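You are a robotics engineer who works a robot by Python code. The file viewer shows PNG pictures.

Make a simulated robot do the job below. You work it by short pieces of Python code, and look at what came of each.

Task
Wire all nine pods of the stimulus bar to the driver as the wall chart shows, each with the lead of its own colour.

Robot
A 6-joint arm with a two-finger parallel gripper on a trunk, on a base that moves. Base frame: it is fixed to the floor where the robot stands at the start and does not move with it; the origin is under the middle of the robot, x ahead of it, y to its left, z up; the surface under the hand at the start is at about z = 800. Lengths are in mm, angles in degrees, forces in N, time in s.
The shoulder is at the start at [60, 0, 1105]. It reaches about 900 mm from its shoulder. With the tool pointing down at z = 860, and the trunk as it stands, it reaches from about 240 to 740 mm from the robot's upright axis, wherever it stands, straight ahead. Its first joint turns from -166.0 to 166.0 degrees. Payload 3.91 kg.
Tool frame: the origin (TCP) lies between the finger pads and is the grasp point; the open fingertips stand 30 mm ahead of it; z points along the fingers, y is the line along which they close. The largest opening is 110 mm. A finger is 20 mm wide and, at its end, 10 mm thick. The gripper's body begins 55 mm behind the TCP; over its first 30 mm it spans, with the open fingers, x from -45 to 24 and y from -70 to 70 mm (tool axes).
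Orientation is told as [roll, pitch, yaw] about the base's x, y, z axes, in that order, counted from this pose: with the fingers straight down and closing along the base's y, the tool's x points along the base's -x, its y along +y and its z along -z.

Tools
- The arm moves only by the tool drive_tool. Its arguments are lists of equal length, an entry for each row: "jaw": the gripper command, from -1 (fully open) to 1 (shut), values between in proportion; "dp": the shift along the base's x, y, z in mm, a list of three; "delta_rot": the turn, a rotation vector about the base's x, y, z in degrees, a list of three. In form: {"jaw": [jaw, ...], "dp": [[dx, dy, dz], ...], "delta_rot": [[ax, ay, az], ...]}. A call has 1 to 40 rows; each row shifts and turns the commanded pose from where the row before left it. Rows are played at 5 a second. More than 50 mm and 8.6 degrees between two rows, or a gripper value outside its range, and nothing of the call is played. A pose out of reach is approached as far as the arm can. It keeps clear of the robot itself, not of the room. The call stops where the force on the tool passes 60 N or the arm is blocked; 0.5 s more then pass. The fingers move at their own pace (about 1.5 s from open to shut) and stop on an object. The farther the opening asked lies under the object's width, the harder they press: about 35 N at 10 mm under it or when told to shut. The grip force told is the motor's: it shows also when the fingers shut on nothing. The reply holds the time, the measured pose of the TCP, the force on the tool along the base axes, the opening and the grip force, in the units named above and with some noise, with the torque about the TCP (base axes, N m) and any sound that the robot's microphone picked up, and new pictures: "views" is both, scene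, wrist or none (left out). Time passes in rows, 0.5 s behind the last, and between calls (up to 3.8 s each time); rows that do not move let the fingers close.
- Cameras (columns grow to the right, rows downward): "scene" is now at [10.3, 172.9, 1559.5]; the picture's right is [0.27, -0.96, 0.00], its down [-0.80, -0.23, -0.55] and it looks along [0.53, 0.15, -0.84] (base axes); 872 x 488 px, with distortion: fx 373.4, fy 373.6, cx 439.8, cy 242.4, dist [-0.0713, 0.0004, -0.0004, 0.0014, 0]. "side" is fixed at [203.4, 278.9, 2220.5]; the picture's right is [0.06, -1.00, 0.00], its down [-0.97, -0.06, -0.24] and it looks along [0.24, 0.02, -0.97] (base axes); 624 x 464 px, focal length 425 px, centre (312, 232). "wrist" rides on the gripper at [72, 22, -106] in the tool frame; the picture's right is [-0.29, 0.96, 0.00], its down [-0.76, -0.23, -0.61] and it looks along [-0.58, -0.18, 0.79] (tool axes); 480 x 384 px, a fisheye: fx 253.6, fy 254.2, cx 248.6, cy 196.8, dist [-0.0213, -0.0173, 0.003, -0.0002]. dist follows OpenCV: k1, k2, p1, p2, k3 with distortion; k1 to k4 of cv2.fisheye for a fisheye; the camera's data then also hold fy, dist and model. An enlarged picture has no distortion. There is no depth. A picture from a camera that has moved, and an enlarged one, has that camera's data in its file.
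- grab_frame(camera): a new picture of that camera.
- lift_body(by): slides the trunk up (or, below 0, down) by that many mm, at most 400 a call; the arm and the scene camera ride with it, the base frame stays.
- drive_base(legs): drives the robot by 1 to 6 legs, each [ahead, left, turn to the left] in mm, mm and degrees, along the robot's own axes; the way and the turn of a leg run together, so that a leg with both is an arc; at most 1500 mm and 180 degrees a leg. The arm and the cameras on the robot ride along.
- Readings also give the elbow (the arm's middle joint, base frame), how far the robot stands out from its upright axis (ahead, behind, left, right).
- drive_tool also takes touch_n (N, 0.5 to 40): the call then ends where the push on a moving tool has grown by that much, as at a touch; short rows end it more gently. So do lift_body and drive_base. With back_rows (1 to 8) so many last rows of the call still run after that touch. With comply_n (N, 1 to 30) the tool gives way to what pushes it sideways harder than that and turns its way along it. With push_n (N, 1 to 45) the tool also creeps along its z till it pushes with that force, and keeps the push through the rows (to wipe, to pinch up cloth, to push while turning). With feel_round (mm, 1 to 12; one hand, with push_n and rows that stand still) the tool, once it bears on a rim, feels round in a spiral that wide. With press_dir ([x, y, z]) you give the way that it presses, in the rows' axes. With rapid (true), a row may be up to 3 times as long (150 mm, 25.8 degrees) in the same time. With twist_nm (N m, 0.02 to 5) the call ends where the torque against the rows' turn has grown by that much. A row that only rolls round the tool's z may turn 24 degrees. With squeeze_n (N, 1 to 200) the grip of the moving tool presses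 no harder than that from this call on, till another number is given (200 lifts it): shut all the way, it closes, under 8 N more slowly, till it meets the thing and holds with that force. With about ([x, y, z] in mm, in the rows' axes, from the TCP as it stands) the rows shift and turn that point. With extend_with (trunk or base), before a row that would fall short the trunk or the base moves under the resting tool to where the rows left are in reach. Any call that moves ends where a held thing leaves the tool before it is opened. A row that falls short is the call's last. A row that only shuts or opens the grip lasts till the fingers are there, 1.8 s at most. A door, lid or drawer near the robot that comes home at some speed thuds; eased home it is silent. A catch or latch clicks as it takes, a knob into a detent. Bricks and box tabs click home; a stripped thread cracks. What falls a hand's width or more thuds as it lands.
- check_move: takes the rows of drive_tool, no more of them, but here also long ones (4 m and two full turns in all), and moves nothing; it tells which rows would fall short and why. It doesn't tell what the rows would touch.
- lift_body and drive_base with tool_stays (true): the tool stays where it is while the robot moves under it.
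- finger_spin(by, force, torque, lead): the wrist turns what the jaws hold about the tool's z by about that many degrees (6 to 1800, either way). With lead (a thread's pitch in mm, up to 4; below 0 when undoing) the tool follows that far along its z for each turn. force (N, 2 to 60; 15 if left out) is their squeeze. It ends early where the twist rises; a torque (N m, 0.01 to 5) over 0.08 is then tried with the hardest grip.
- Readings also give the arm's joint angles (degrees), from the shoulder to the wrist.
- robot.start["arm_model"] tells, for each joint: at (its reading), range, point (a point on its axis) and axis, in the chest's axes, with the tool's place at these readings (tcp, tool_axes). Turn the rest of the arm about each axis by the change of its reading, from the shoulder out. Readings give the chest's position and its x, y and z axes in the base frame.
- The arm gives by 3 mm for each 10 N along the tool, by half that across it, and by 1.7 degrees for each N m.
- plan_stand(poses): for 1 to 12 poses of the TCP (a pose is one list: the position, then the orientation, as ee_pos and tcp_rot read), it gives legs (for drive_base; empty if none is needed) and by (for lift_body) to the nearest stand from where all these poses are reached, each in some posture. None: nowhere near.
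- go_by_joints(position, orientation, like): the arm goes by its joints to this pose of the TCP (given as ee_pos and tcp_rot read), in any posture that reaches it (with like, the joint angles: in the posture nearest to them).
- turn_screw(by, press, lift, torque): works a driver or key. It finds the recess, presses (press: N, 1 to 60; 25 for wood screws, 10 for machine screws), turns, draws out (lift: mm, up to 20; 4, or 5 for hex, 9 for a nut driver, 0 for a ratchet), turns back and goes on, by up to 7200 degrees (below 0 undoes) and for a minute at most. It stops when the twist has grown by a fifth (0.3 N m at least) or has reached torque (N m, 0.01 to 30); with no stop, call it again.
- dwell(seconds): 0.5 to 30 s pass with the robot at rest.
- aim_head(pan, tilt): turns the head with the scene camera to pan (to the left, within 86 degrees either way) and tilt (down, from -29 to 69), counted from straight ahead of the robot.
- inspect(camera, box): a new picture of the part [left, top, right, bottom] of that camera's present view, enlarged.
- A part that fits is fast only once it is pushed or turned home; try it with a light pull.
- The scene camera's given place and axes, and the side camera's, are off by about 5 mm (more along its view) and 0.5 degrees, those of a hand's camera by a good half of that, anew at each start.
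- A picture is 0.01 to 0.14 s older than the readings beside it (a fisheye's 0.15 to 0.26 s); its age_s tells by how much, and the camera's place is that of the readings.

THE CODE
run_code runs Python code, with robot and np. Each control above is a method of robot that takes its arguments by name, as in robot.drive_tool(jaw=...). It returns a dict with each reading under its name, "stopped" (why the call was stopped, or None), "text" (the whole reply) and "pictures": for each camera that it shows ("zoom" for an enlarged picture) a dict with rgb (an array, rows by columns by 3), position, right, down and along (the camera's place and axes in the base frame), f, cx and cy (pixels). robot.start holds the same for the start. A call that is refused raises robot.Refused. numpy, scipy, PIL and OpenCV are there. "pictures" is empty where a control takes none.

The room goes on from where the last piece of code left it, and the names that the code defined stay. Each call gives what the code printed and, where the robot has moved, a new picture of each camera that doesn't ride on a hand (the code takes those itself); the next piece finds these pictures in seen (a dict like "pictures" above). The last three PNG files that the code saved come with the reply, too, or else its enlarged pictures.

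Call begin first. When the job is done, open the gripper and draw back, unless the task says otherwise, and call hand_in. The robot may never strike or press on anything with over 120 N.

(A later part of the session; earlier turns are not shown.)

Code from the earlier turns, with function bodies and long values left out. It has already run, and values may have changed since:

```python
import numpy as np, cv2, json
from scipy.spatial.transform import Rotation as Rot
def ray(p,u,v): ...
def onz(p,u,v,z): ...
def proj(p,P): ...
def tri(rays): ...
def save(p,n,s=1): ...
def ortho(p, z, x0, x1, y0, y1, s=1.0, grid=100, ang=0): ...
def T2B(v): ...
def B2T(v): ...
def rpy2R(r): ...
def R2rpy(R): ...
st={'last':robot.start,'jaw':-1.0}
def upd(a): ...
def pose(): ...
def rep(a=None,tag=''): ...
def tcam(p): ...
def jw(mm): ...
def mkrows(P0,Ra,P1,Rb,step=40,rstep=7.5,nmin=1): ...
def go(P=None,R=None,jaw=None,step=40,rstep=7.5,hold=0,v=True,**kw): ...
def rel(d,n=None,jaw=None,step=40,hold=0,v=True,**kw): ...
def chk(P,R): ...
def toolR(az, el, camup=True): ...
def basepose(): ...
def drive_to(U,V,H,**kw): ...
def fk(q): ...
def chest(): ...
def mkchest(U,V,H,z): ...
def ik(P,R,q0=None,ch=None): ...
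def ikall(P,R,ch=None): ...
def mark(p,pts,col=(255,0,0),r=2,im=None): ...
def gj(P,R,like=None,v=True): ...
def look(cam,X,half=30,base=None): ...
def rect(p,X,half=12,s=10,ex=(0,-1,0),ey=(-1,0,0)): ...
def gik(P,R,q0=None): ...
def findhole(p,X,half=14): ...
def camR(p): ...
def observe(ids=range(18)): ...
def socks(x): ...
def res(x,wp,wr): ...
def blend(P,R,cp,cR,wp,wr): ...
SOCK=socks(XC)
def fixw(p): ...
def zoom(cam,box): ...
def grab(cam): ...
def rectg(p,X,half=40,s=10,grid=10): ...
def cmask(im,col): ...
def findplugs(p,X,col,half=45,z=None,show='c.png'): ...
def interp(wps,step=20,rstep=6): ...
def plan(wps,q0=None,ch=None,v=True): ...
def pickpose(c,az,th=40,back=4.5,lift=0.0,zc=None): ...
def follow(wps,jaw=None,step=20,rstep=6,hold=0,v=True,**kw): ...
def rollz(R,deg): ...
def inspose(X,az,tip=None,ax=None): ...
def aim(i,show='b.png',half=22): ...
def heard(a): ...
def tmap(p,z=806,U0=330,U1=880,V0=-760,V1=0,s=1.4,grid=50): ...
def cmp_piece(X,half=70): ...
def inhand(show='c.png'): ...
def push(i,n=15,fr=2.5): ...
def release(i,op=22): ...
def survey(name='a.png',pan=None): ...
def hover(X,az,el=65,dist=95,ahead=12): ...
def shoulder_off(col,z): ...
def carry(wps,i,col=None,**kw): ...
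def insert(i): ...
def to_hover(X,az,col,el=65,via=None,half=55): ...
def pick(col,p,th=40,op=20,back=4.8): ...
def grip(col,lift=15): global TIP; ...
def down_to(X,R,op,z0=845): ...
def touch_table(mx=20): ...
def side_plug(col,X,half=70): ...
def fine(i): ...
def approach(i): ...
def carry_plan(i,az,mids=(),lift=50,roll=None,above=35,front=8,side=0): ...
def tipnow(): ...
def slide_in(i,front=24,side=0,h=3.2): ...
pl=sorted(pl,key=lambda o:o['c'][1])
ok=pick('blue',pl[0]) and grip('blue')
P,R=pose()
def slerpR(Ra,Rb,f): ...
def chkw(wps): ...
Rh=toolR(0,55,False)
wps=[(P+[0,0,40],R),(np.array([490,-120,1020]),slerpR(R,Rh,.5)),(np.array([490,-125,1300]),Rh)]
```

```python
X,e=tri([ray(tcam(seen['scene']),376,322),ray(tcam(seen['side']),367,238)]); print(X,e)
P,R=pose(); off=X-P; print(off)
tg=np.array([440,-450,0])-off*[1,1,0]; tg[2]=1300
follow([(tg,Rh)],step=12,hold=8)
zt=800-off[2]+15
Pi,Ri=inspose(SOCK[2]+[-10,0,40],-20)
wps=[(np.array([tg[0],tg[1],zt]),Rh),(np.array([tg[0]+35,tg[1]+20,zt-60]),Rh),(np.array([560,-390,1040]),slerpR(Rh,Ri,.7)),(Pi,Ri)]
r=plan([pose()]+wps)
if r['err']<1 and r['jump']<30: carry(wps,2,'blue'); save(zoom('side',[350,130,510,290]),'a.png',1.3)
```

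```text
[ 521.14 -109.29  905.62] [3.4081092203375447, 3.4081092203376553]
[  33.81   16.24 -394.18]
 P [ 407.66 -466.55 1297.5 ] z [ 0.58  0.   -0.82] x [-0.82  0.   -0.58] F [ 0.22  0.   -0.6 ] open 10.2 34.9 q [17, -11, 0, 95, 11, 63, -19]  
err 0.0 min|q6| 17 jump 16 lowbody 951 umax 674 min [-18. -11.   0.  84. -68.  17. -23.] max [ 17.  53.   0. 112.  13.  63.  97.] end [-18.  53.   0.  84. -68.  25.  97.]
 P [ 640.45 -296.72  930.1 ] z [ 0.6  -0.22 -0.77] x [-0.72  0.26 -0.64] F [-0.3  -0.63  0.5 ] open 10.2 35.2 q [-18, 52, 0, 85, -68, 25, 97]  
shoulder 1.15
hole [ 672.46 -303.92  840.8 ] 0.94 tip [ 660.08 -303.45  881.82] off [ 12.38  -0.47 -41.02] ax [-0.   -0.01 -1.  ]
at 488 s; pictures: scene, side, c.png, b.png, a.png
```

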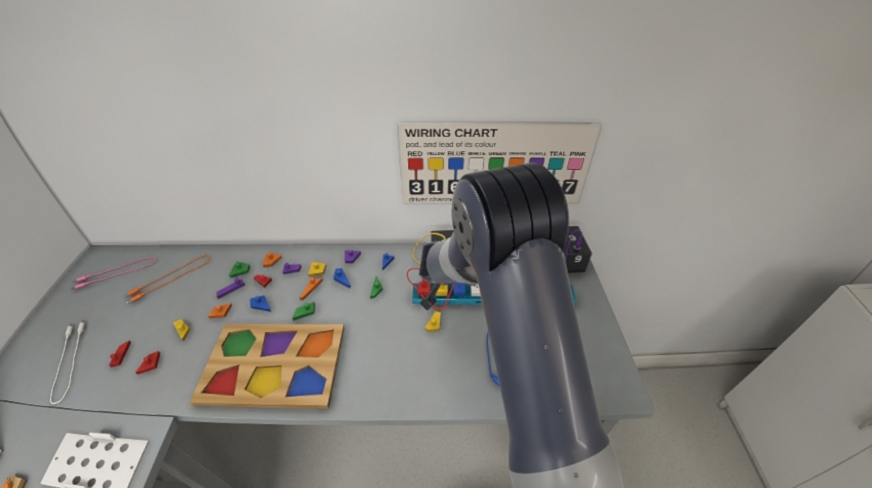

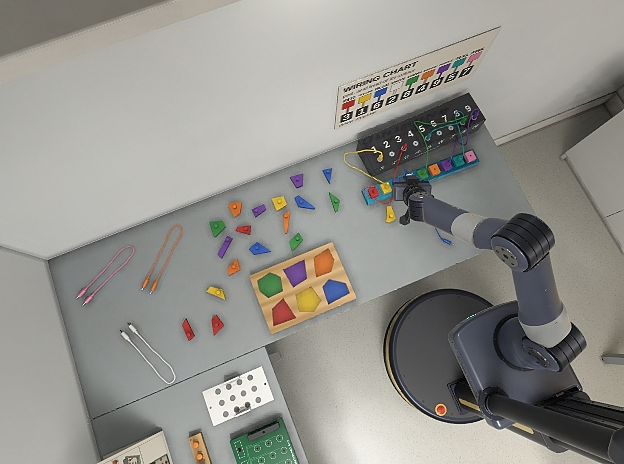

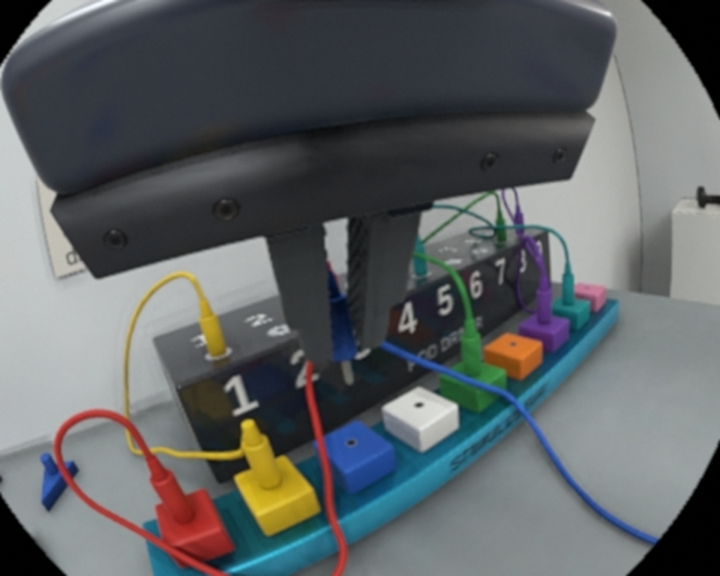

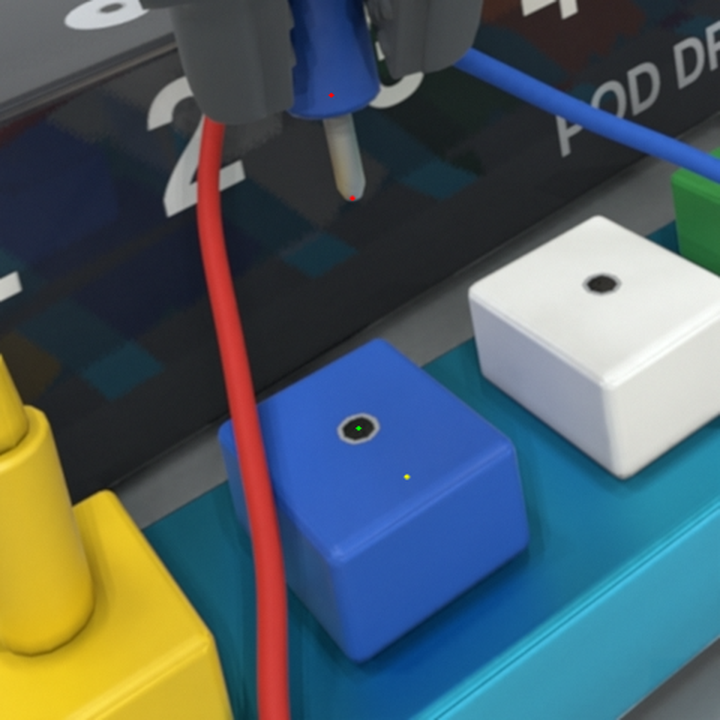

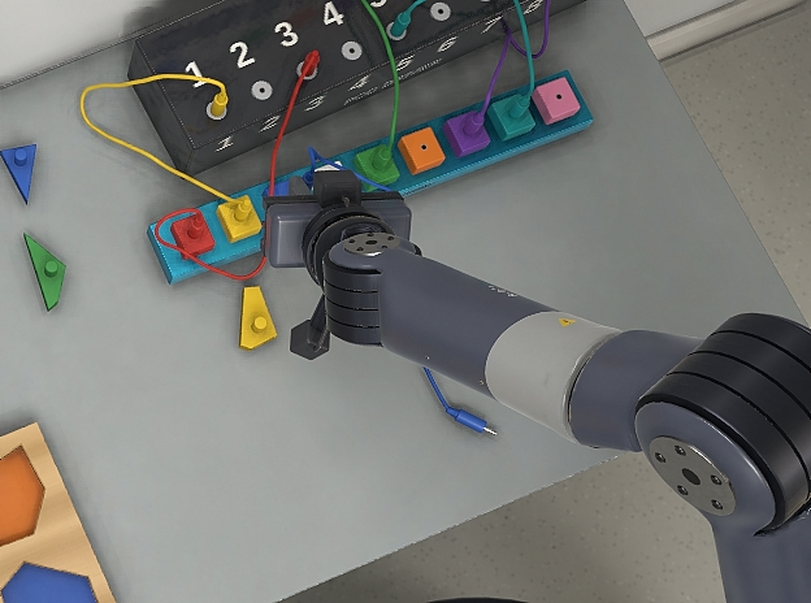

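```python
ok=insert(2)
```

```text
hole [ 672.46 -303.92  840.8 ] 0.94 tip [ 660.08 -303.45  881.82] off [ 12.38  -0.47 -41.02] ax [-0.   -0.01 -1.  ]
hole [ 672.46 -304.48  841.44] 0.96 tip [ 672.26 -305.2   846.29] off [ 0.2   0.72 -4.85] ax [-0.   -0.01 -1.  ]
hole [ 672.6  -303.86  841.19] 0.96 tip [ 671.08 -304.7   844.85] off [ 1.52  0.84 -3.65] ax [-0.   -0.01 -1.  ]
hole [ 672.95 -303.11  841.1 ] 0.94 tip [ 672.84 -302.32  844.36] off [ 0.11 -0.79 -3.25] ax [-0.   -0.01 -1.  ]
['mean force: [-0.84, -1.05, 5.28]', 'the tool went since the first touch: [-1.0, 0.0, -9.6]', 'heard: snap'] stopped in row 3: it sank and bears again, or is held from two sides; the commanded pose is now the measured one
depth [-1.11 -1.38 12.96] ax [ 0.03 -0.02 -1.  ] F [-1.6, -0.8, 1.4]
home True
 P [ 624.34 -284.72  912.  ] z [ 0.62 -0.24 -0.75] x [-0.7   0.25 -0.67] F [-0.09  0.04  0.  ] open 22.2 0.0 q [-21, 53, 0, 87, -79, 27, 110]  
[]
at 498 s; pictures: scene, side, a.png, b.png, c.png
```

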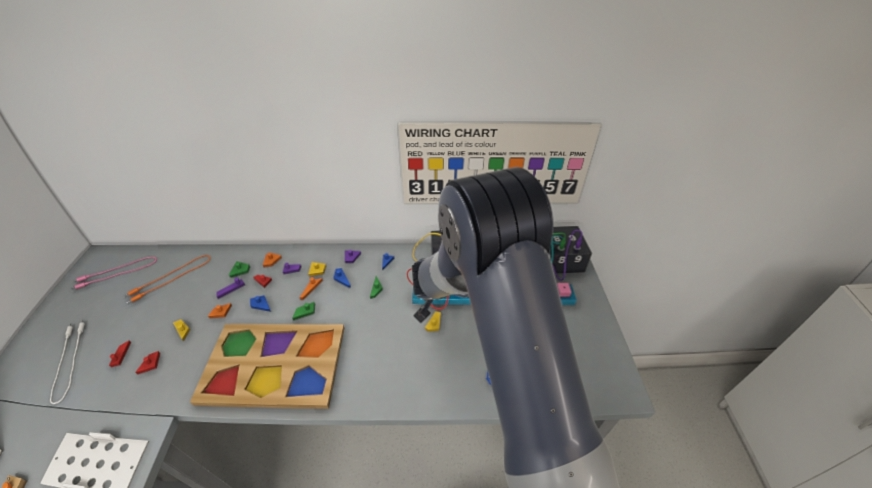

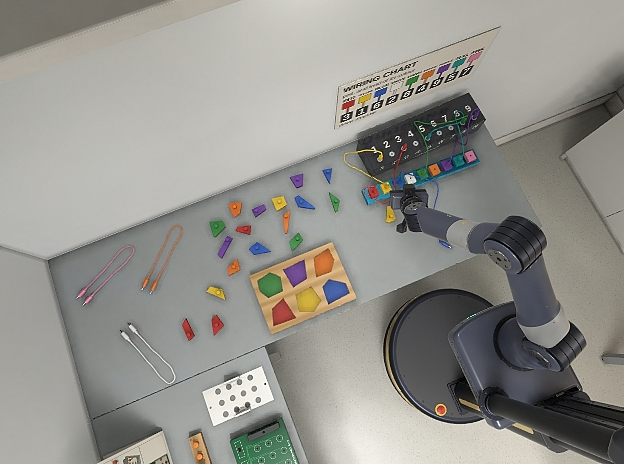

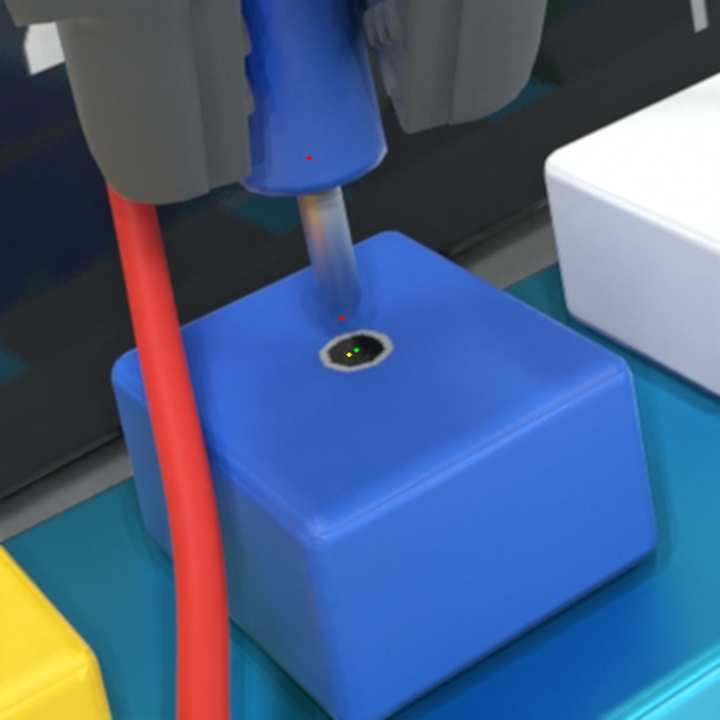

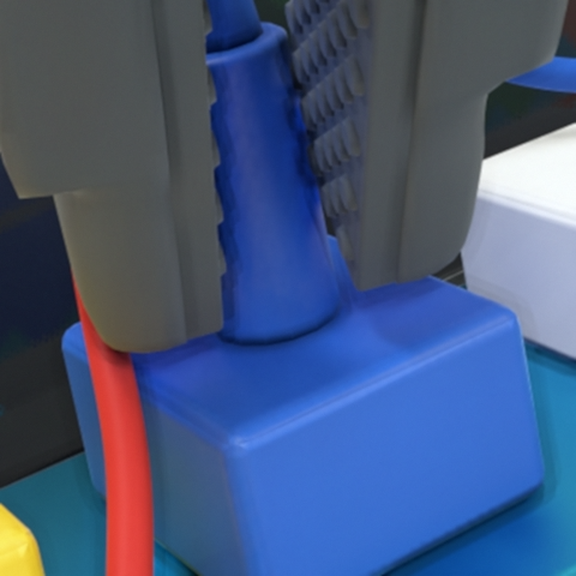

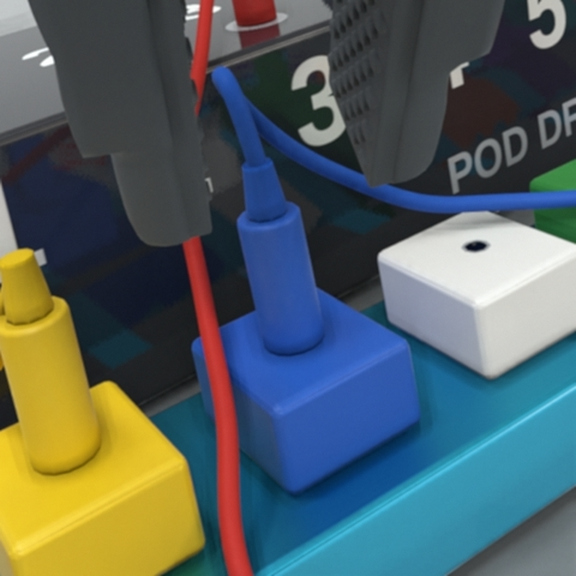

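```python
sd=grab('side'); X=onz(sd,445,244,806); print(X)
pl=to_hover(X,-145,'blue')
ok=pick('blue',pl[0]) and grip('blue'); print(ok)
save(zoom('side',[375,90,495,190]),'a.png',1.6)
```

```text
[ 421.82 -370.9   806.  ]
err 0.0 min|q6| 26 jump 21 lowbody 930 umax 657 min [-22.  42.   0.  73. -80.  26. -18.] max [-13.  54.   0.  95.  -8.  79. 110.] end [-13.  54.   0.  83. -10.  67. -17.]
plug [ 415.91 -369.55  806.  ] az -140.2 L 26.9 W 12.2
err 0.0 min|q6| 67 jump 5 lowbody 849 umax 557 min [-16.  54.   0.  73. -18.  67. -16.] max [-13.  70.   0.  83. -10.  87. -14.] end [-16.  70.   0.  73. -18.  85. -14.]
resid [  0.15  -1.89 -14.65]
corner [ 420.34 -369.1   800.67] True off 0.35
 P [ 433.46 -358.09  841.9 ] z [-0.59 -0.49 -0.64] x [-0.49 -0.41  0.77] F [ 0.45  0.01 -0.7 ] open 10.5 35.1 q [-16, 70, 0, 73, -18, 85, -14]  
held off 0.55
True
at 510 s; pictures: scene, side, c.png, b.png, a.png
```

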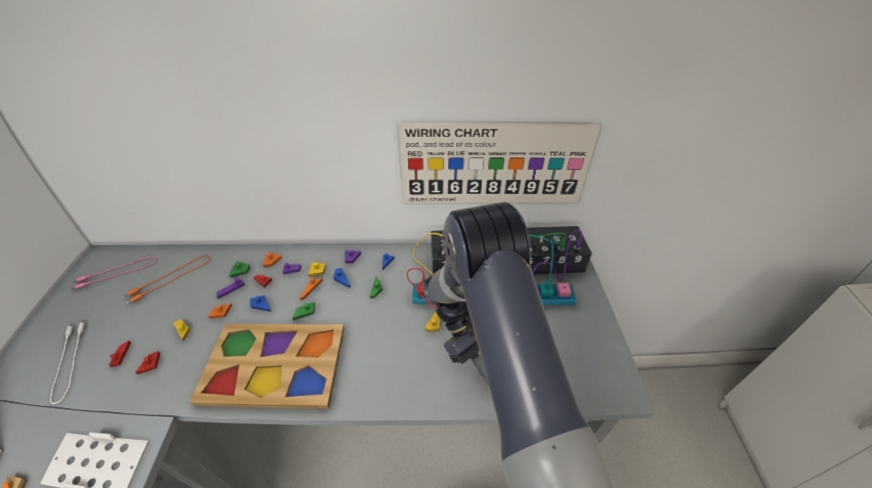

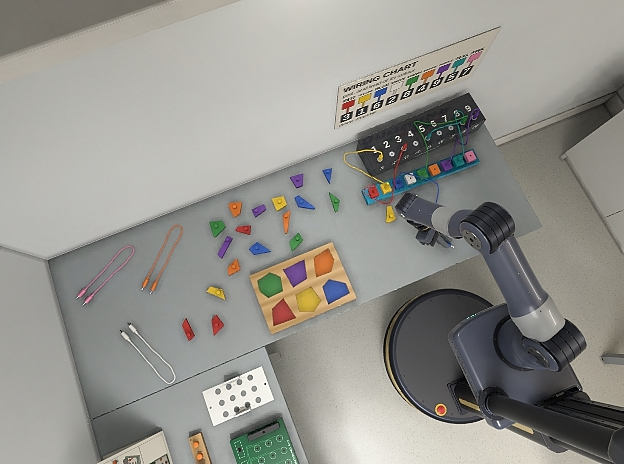

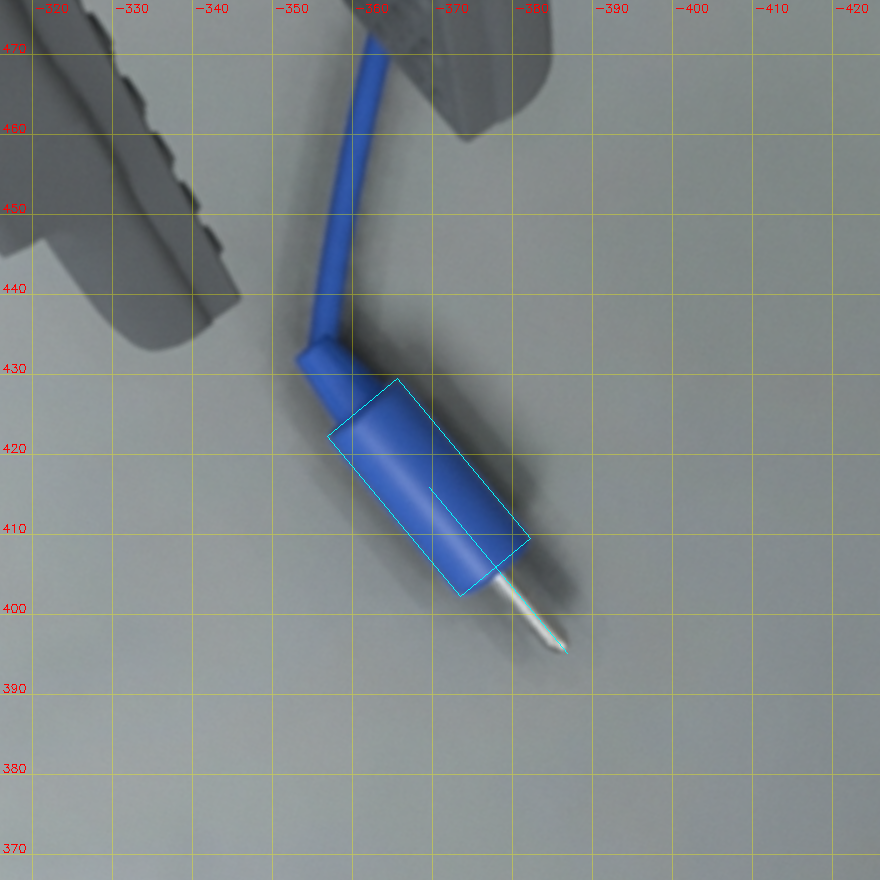

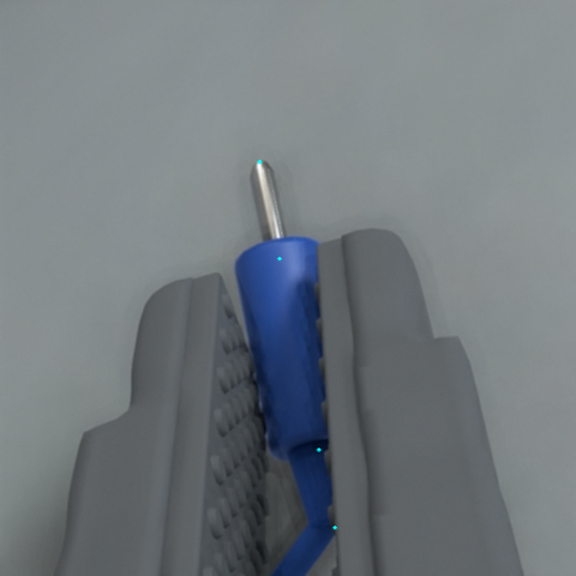

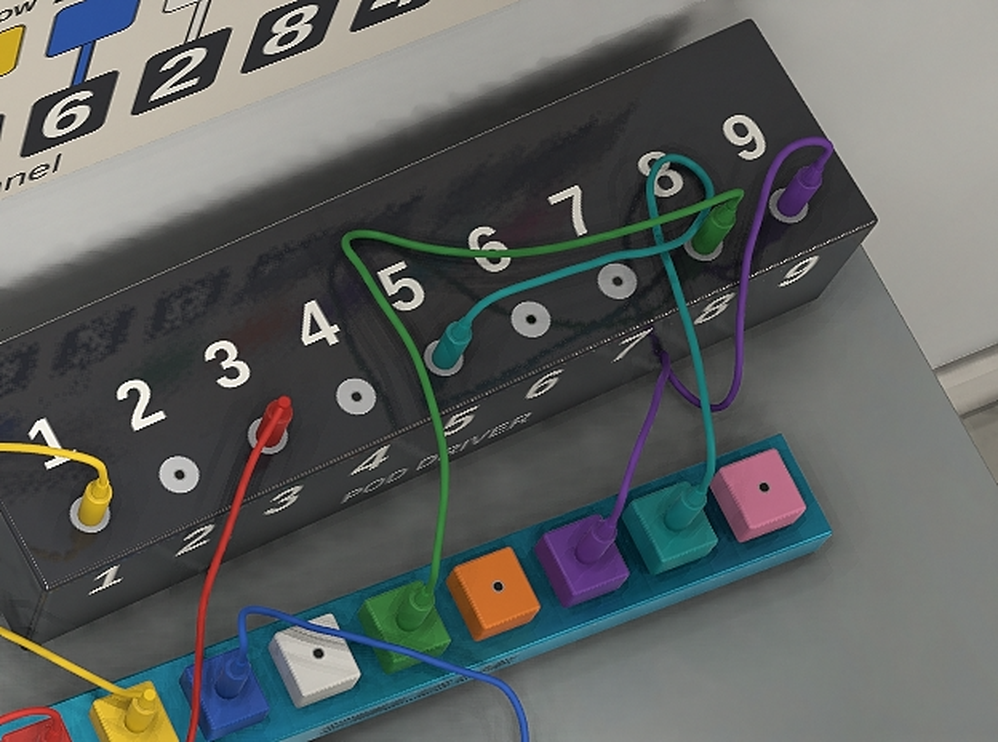

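```python
wps,r=carry_plan(14,12,lift=35,mids=[(540,-350,1000),(650,-340,1130),(675,-400,1080),(690,-490,990)],above=35,front=30)
if r['err']<1 and r['jump']<30:
    carry(wps,14,'blue'); survey()
```

```text
err 0.0 min|q6| 24 jump 11 lowbody 847 umax 784 min [-16.  41.   0.  54. -18.  24. -61.] max [ 14.  70.   0.  76.  44.  88. -15.] end [ 13.  65.   0.  59.  42.  24. -59.]
 P [ 722.66 -501.13  961.7 ] z [ 0.63  0.14 -0.77] x [-0.75 -0.16 -0.64] F [ 0.59 -0.62 -0.6 ] open 10.5 35.0 q [14, 56, 0, 68, 42, 25, -60]  
shoulder 0.55
hole [ 774.28 -497.34  878.42] 0.95 tip [ 743.51 -496.84  913.97] off [ 30.77  -0.5  -35.55] ax [-0.  0. -1.]
at 522 s; pictures: scene, side, c.png, b.png, a.png
```

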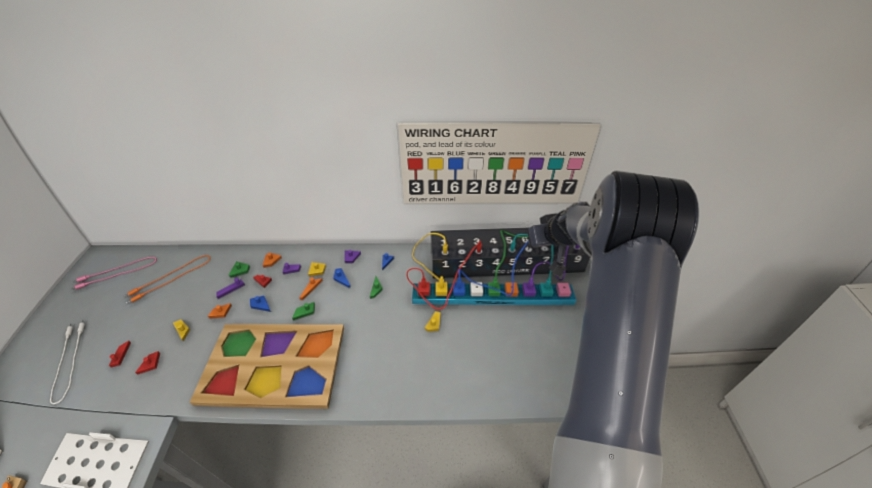

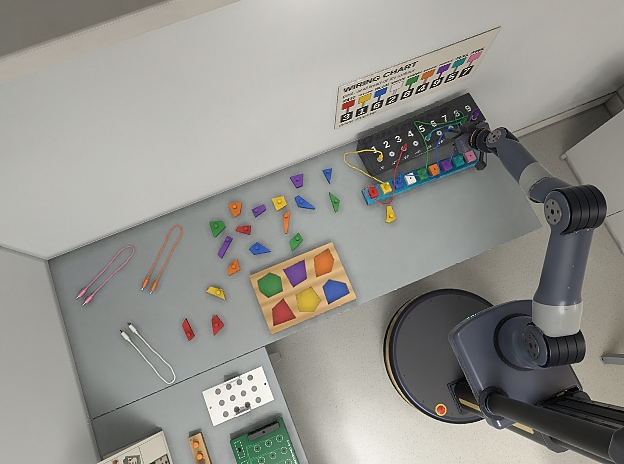

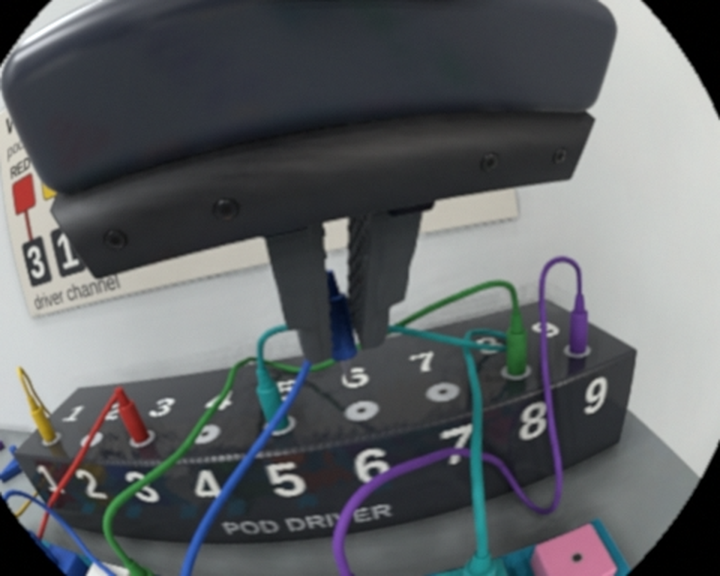

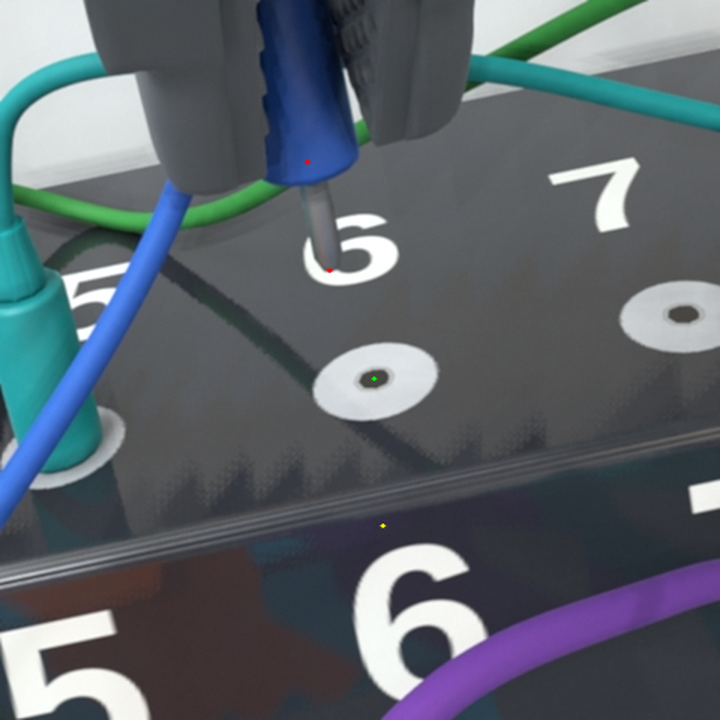

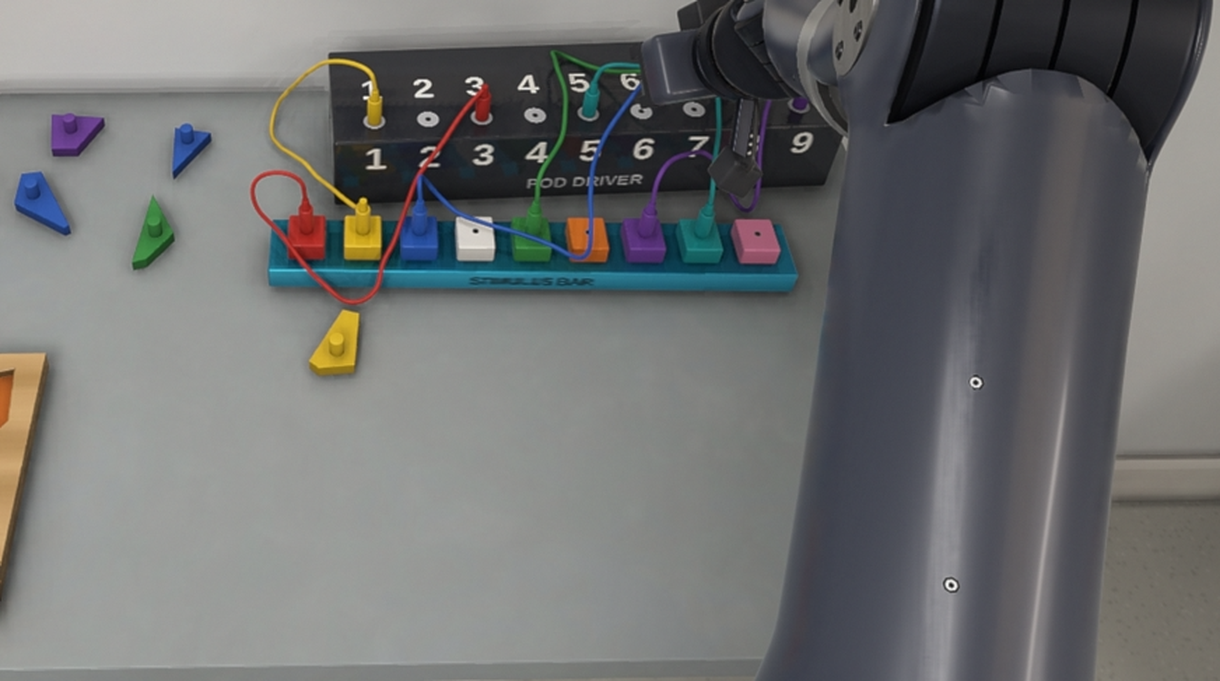

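```python
P,R=pose()
wps=[(np.array([700,-470,1030]),R),(np.array([690,-360,1200]),R)]
r=plan([pose()]+wps); a=follow(wps,step=10,touch_n=2.5,hold=2); survey('a.png')
save(zoom('side',[365,110,485,210]),'b.png',1.3)
```

```text
err 0.0 min|q6| 25 jump 6 lowbody 984 umax 753 min [ -1.  32.   0.  65.  10.  25. -60.] max [ 14.  56.   0.  73.  42.  44. -16.] end [ -1.  32.   0.  65.  10.  44. -16.]
 P [ 689.18 -360.85 1200.8 ] z [ 0.63  0.14 -0.76] x [-0.75 -0.16 -0.65] F [-1.07 -0.38 -0.2 ] open 10.5 35.4 q [-1, 32, 0, 65, 11, 44, -16]
at 534 s; pictures: scene, side, a.png, b.png
```

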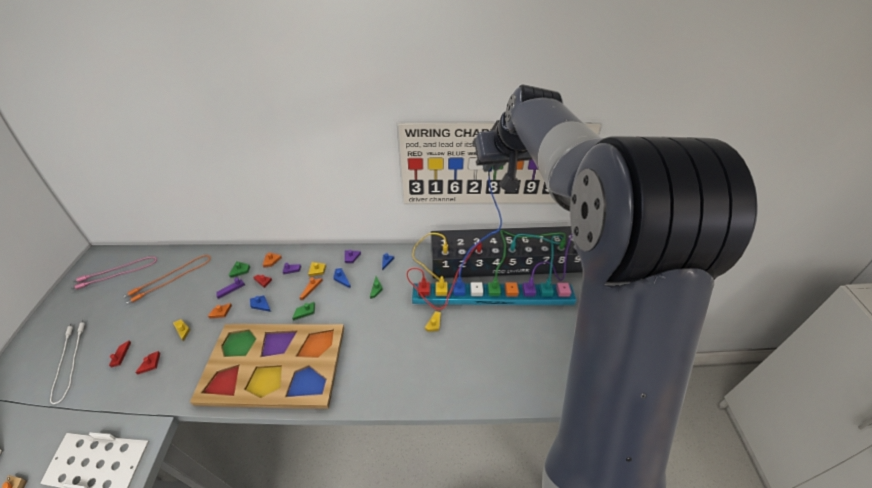

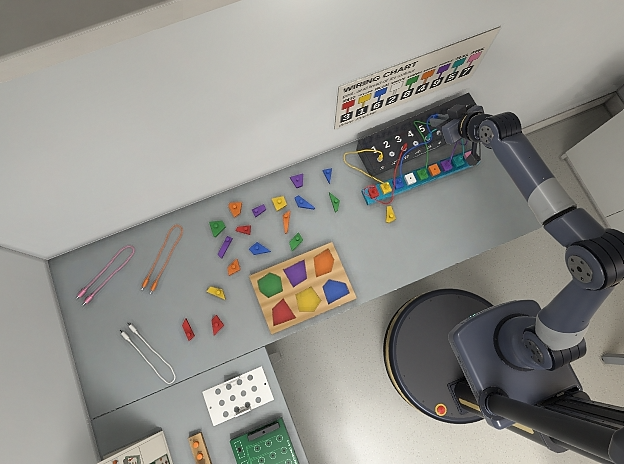

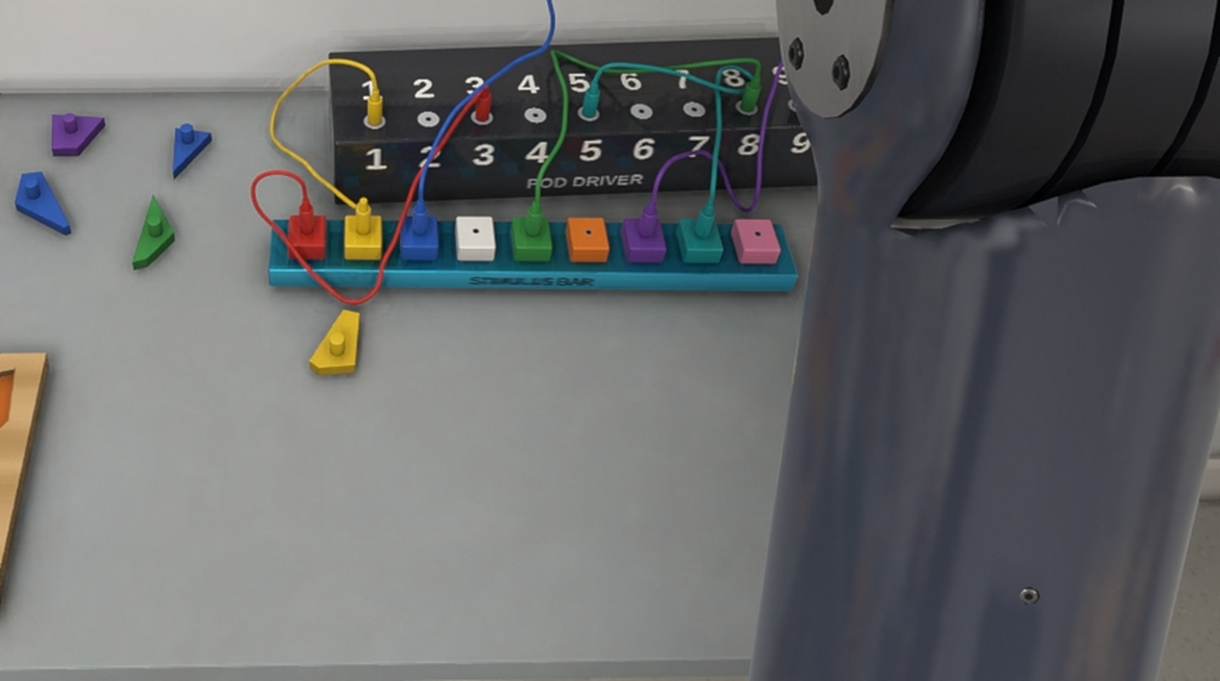

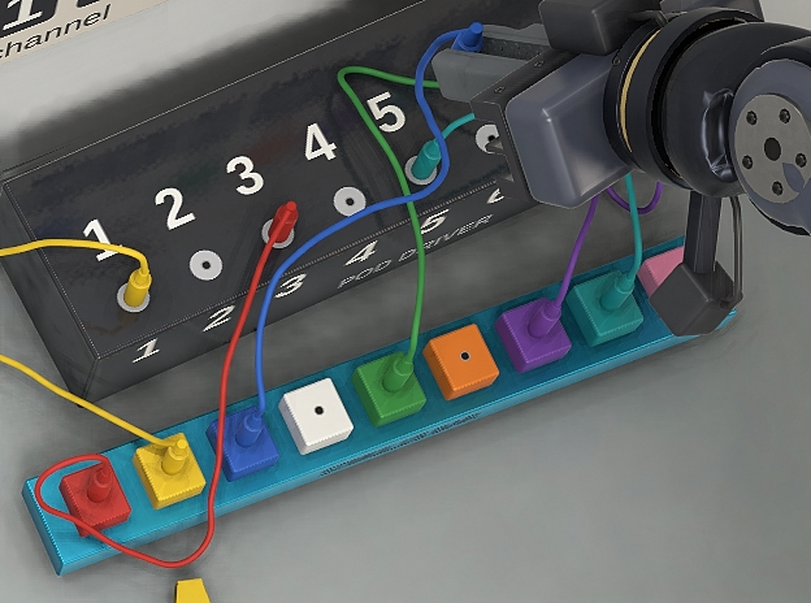

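```python
P,R=pose()
wps=[(np.array([745,-470,1150]),R),(np.array([750,-540,1060]),R),(np.array([735,-520,985]),R)]
r=plan([pose()]+wps); a=follow(wps,step=10,touch_n=2.5,hold=2); survey('a.png')
save(zoom('side',[365,110,485,210]),'b.png',1.3); save(grab('wrist')['rgb'][::-1,::-1].copy(),'c.png',1.5)
```

```text
err 0.0 min|q6| 30 jump 4 lowbody 1007 umax 781 min [ -1.  32.   0.  54.  11.  30. -56.] max [ 17.  56.   0.  65.  38.  46. -17.] end [ 15.  56.   0.  63.  38.  30. -56.]
 P [ 735.57 -519.59  985.9 ] z [ 0.63  0.14 -0.77] x [-0.75 -0.16 -0.64] F [ 0.72 -0.12  0.1 ] open 10.5 35.4 q [15, 56, 0, 63, 37, 30, -55]
at 548 s; pictures: scene, side, a.png, b.png, c.png
```

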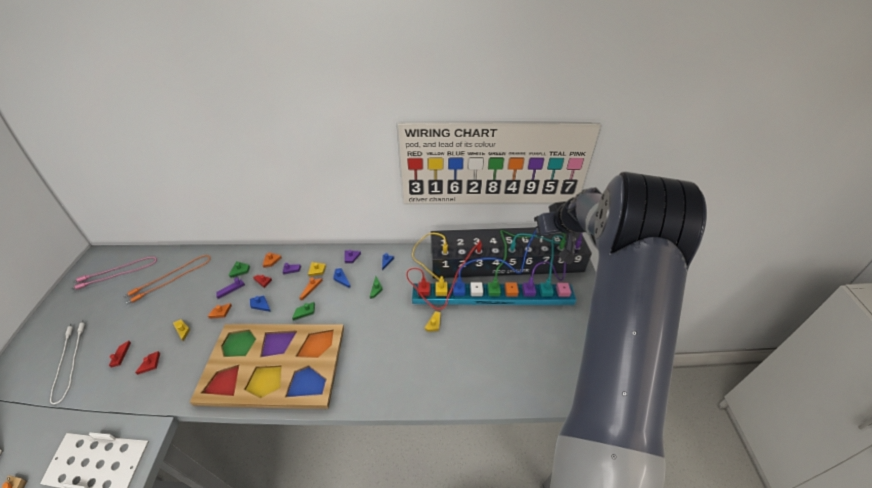

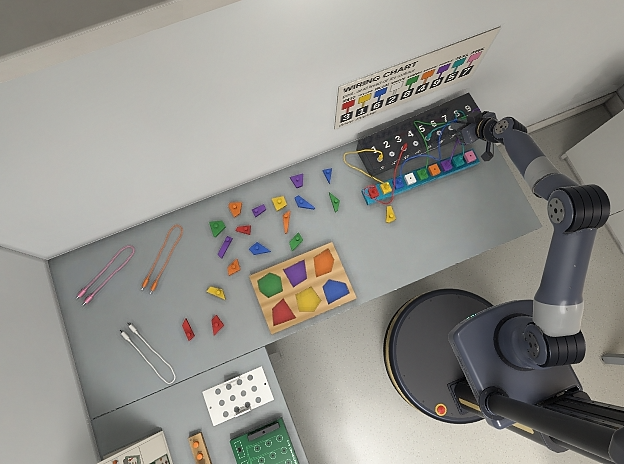

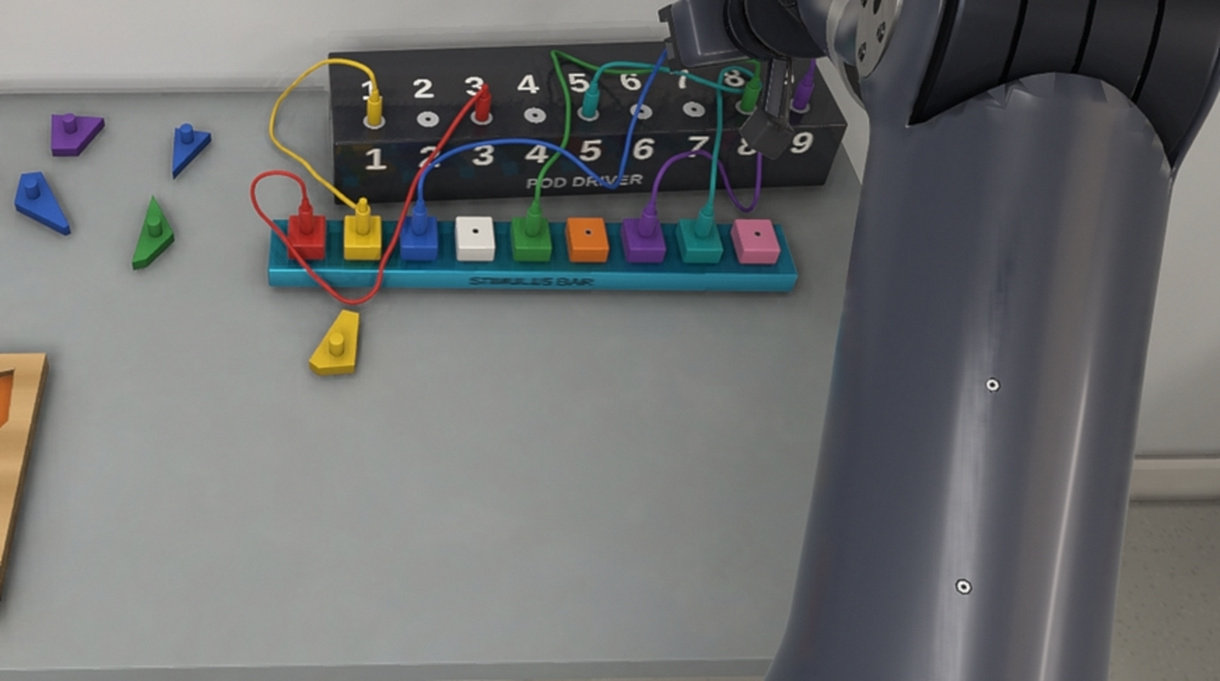

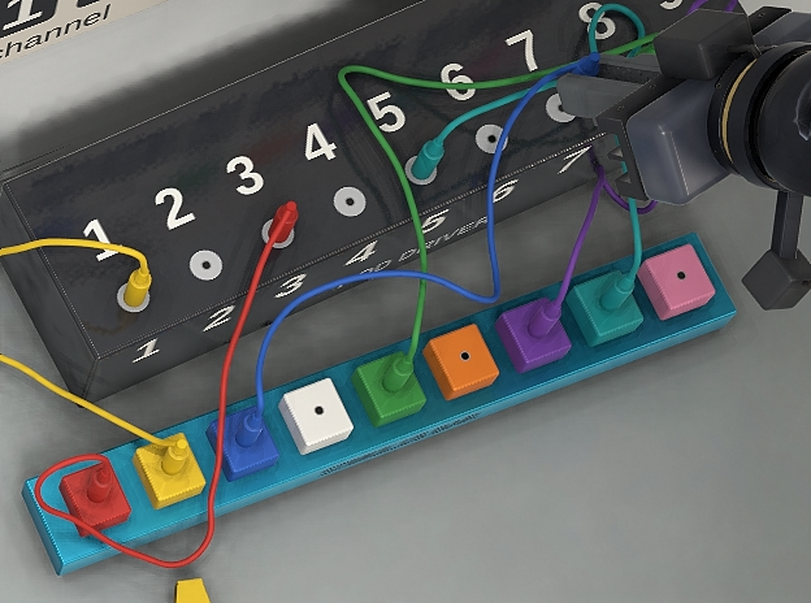

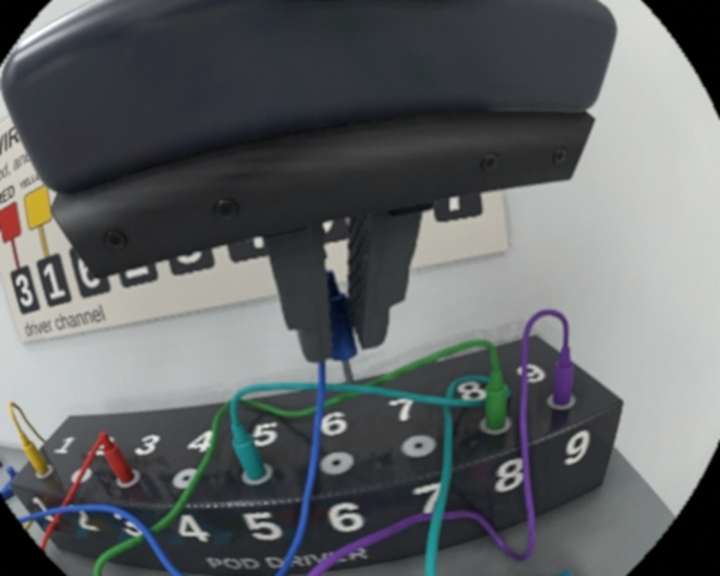

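```python
ok=slide_in(14,front=26); print(ok); aim(14,'b.png',36)
```

```text
P [ 727.99 -504.12  929.4 ] z [ 0.63  0.14 -0.76] x [-0.75 -0.16 -0.64] F [ 0.27 -0.35  0.  ] open 10.5 34.8 q [14, 60, 0, 66, 47, 23, -65]  
hole [ 774.72 -497.12  879.41] 0.53 tip [ 748.42 -499.16  881.27] off [26.31  2.04 -1.86] ax [-0.  0. -1.]
 P [ 753.77 -500.01  929.9 ] z [ 0.63  0.14 -0.77] x [-0.75 -0.16 -0.64] F [-0.49  0.12 -0.2 ] open 10.5 34.7 q [13, 63, 0, 60, 40, 25, -57]  
hole [ 774.45 -496.6   878.84] 0.94 tip [ 774.35 -495.52  881.44] off [ 0.11 -1.09 -2.6 ] ax [-0.  0. -1.]
True
hole [ 774.45 -496.6   878.84] 0.94 tip [ 774.35 -495.52  881.44] off [ 0.11 -1.09 -2.6 ] ax [-0.  0. -1.]
at 555 s; pictures: scene, side, c.png, a.png, b.png
```

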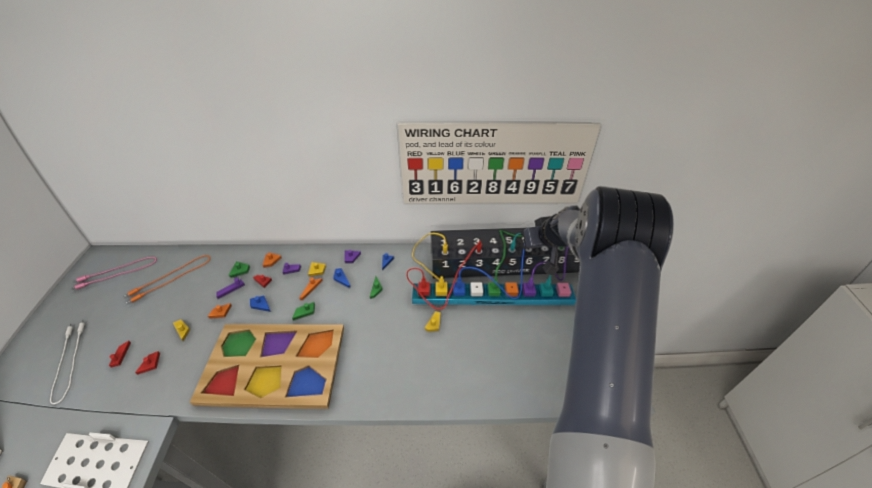

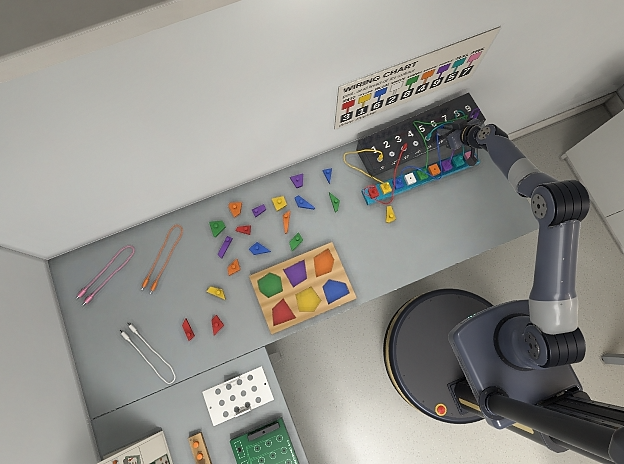

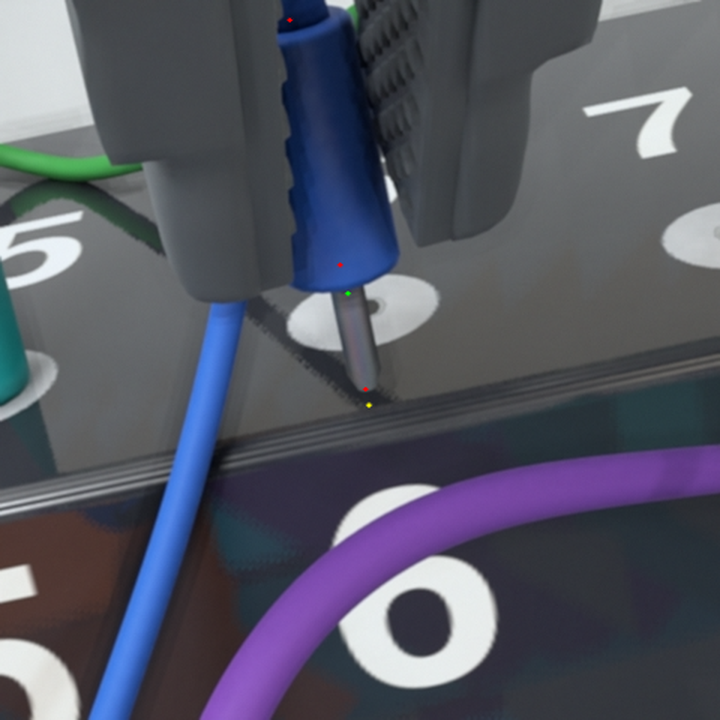

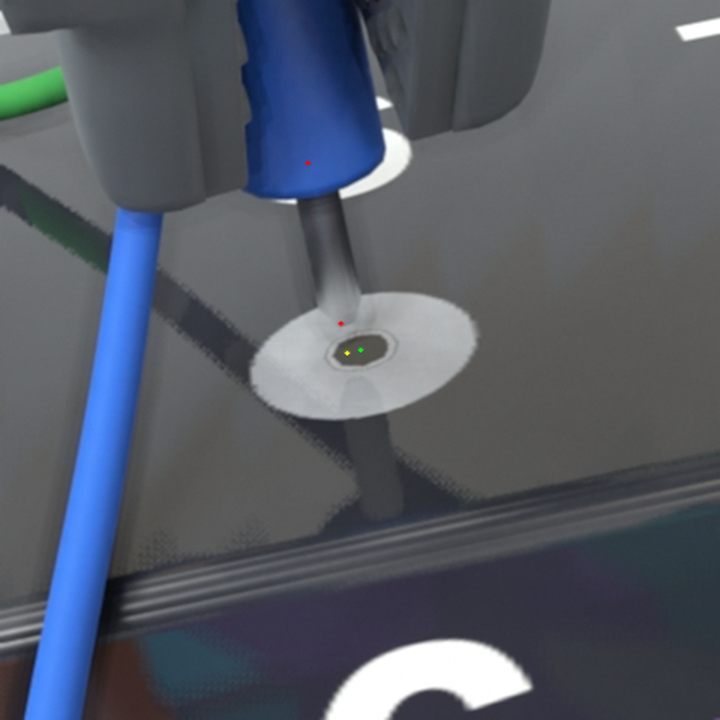

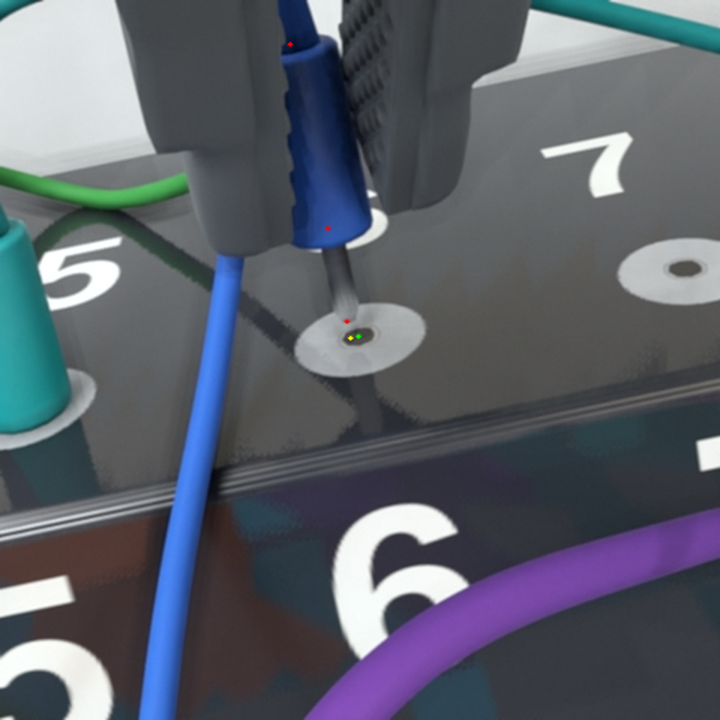

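```python
rel([0,-0.8,0],hold=1,v=False)
ok=fine(14) and push(14); print(ok)
if ok: release(14)
```

```text
hole [ 774.38 -498.35  878.48] 0.95 tip [ 774.1  -496.14  881.63] off [ 0.28 -2.21 -3.15] ax [-0.  0. -1.]
hole [ 774.63 -497.15  879.08] 0.93 tip [ 773.59 -497.81  881.73] off [ 1.03  0.66 -2.65] ax [-0.  0. -1.]
['mean force: [-1.83, -0.81, 6.47]', 'the tool went since the first touch: [-1.2, -0.2, -12.7]', 'heard: snap'] stopped in row 3: it sank and bears again, or is held from two sides; the commanded pose is now the measured one
depth [ 1.43 -0.7  13.2 ] ax [ 0.02  0.01 -1.  ] F [-0.8, 0.0, 2.8]
True
 P [ 724.48 -510.31  948.1 ] z [ 0.64  0.14 -0.75] x [-0.74 -0.15 -0.66] F [-0.22 -0.   -0.4 ] open 21.8 0.0 q [15, 58, 0, 68, 48, 24, -66]  
[]
at 562 s; pictures: scene, side, a.png, b.png, c.png
```

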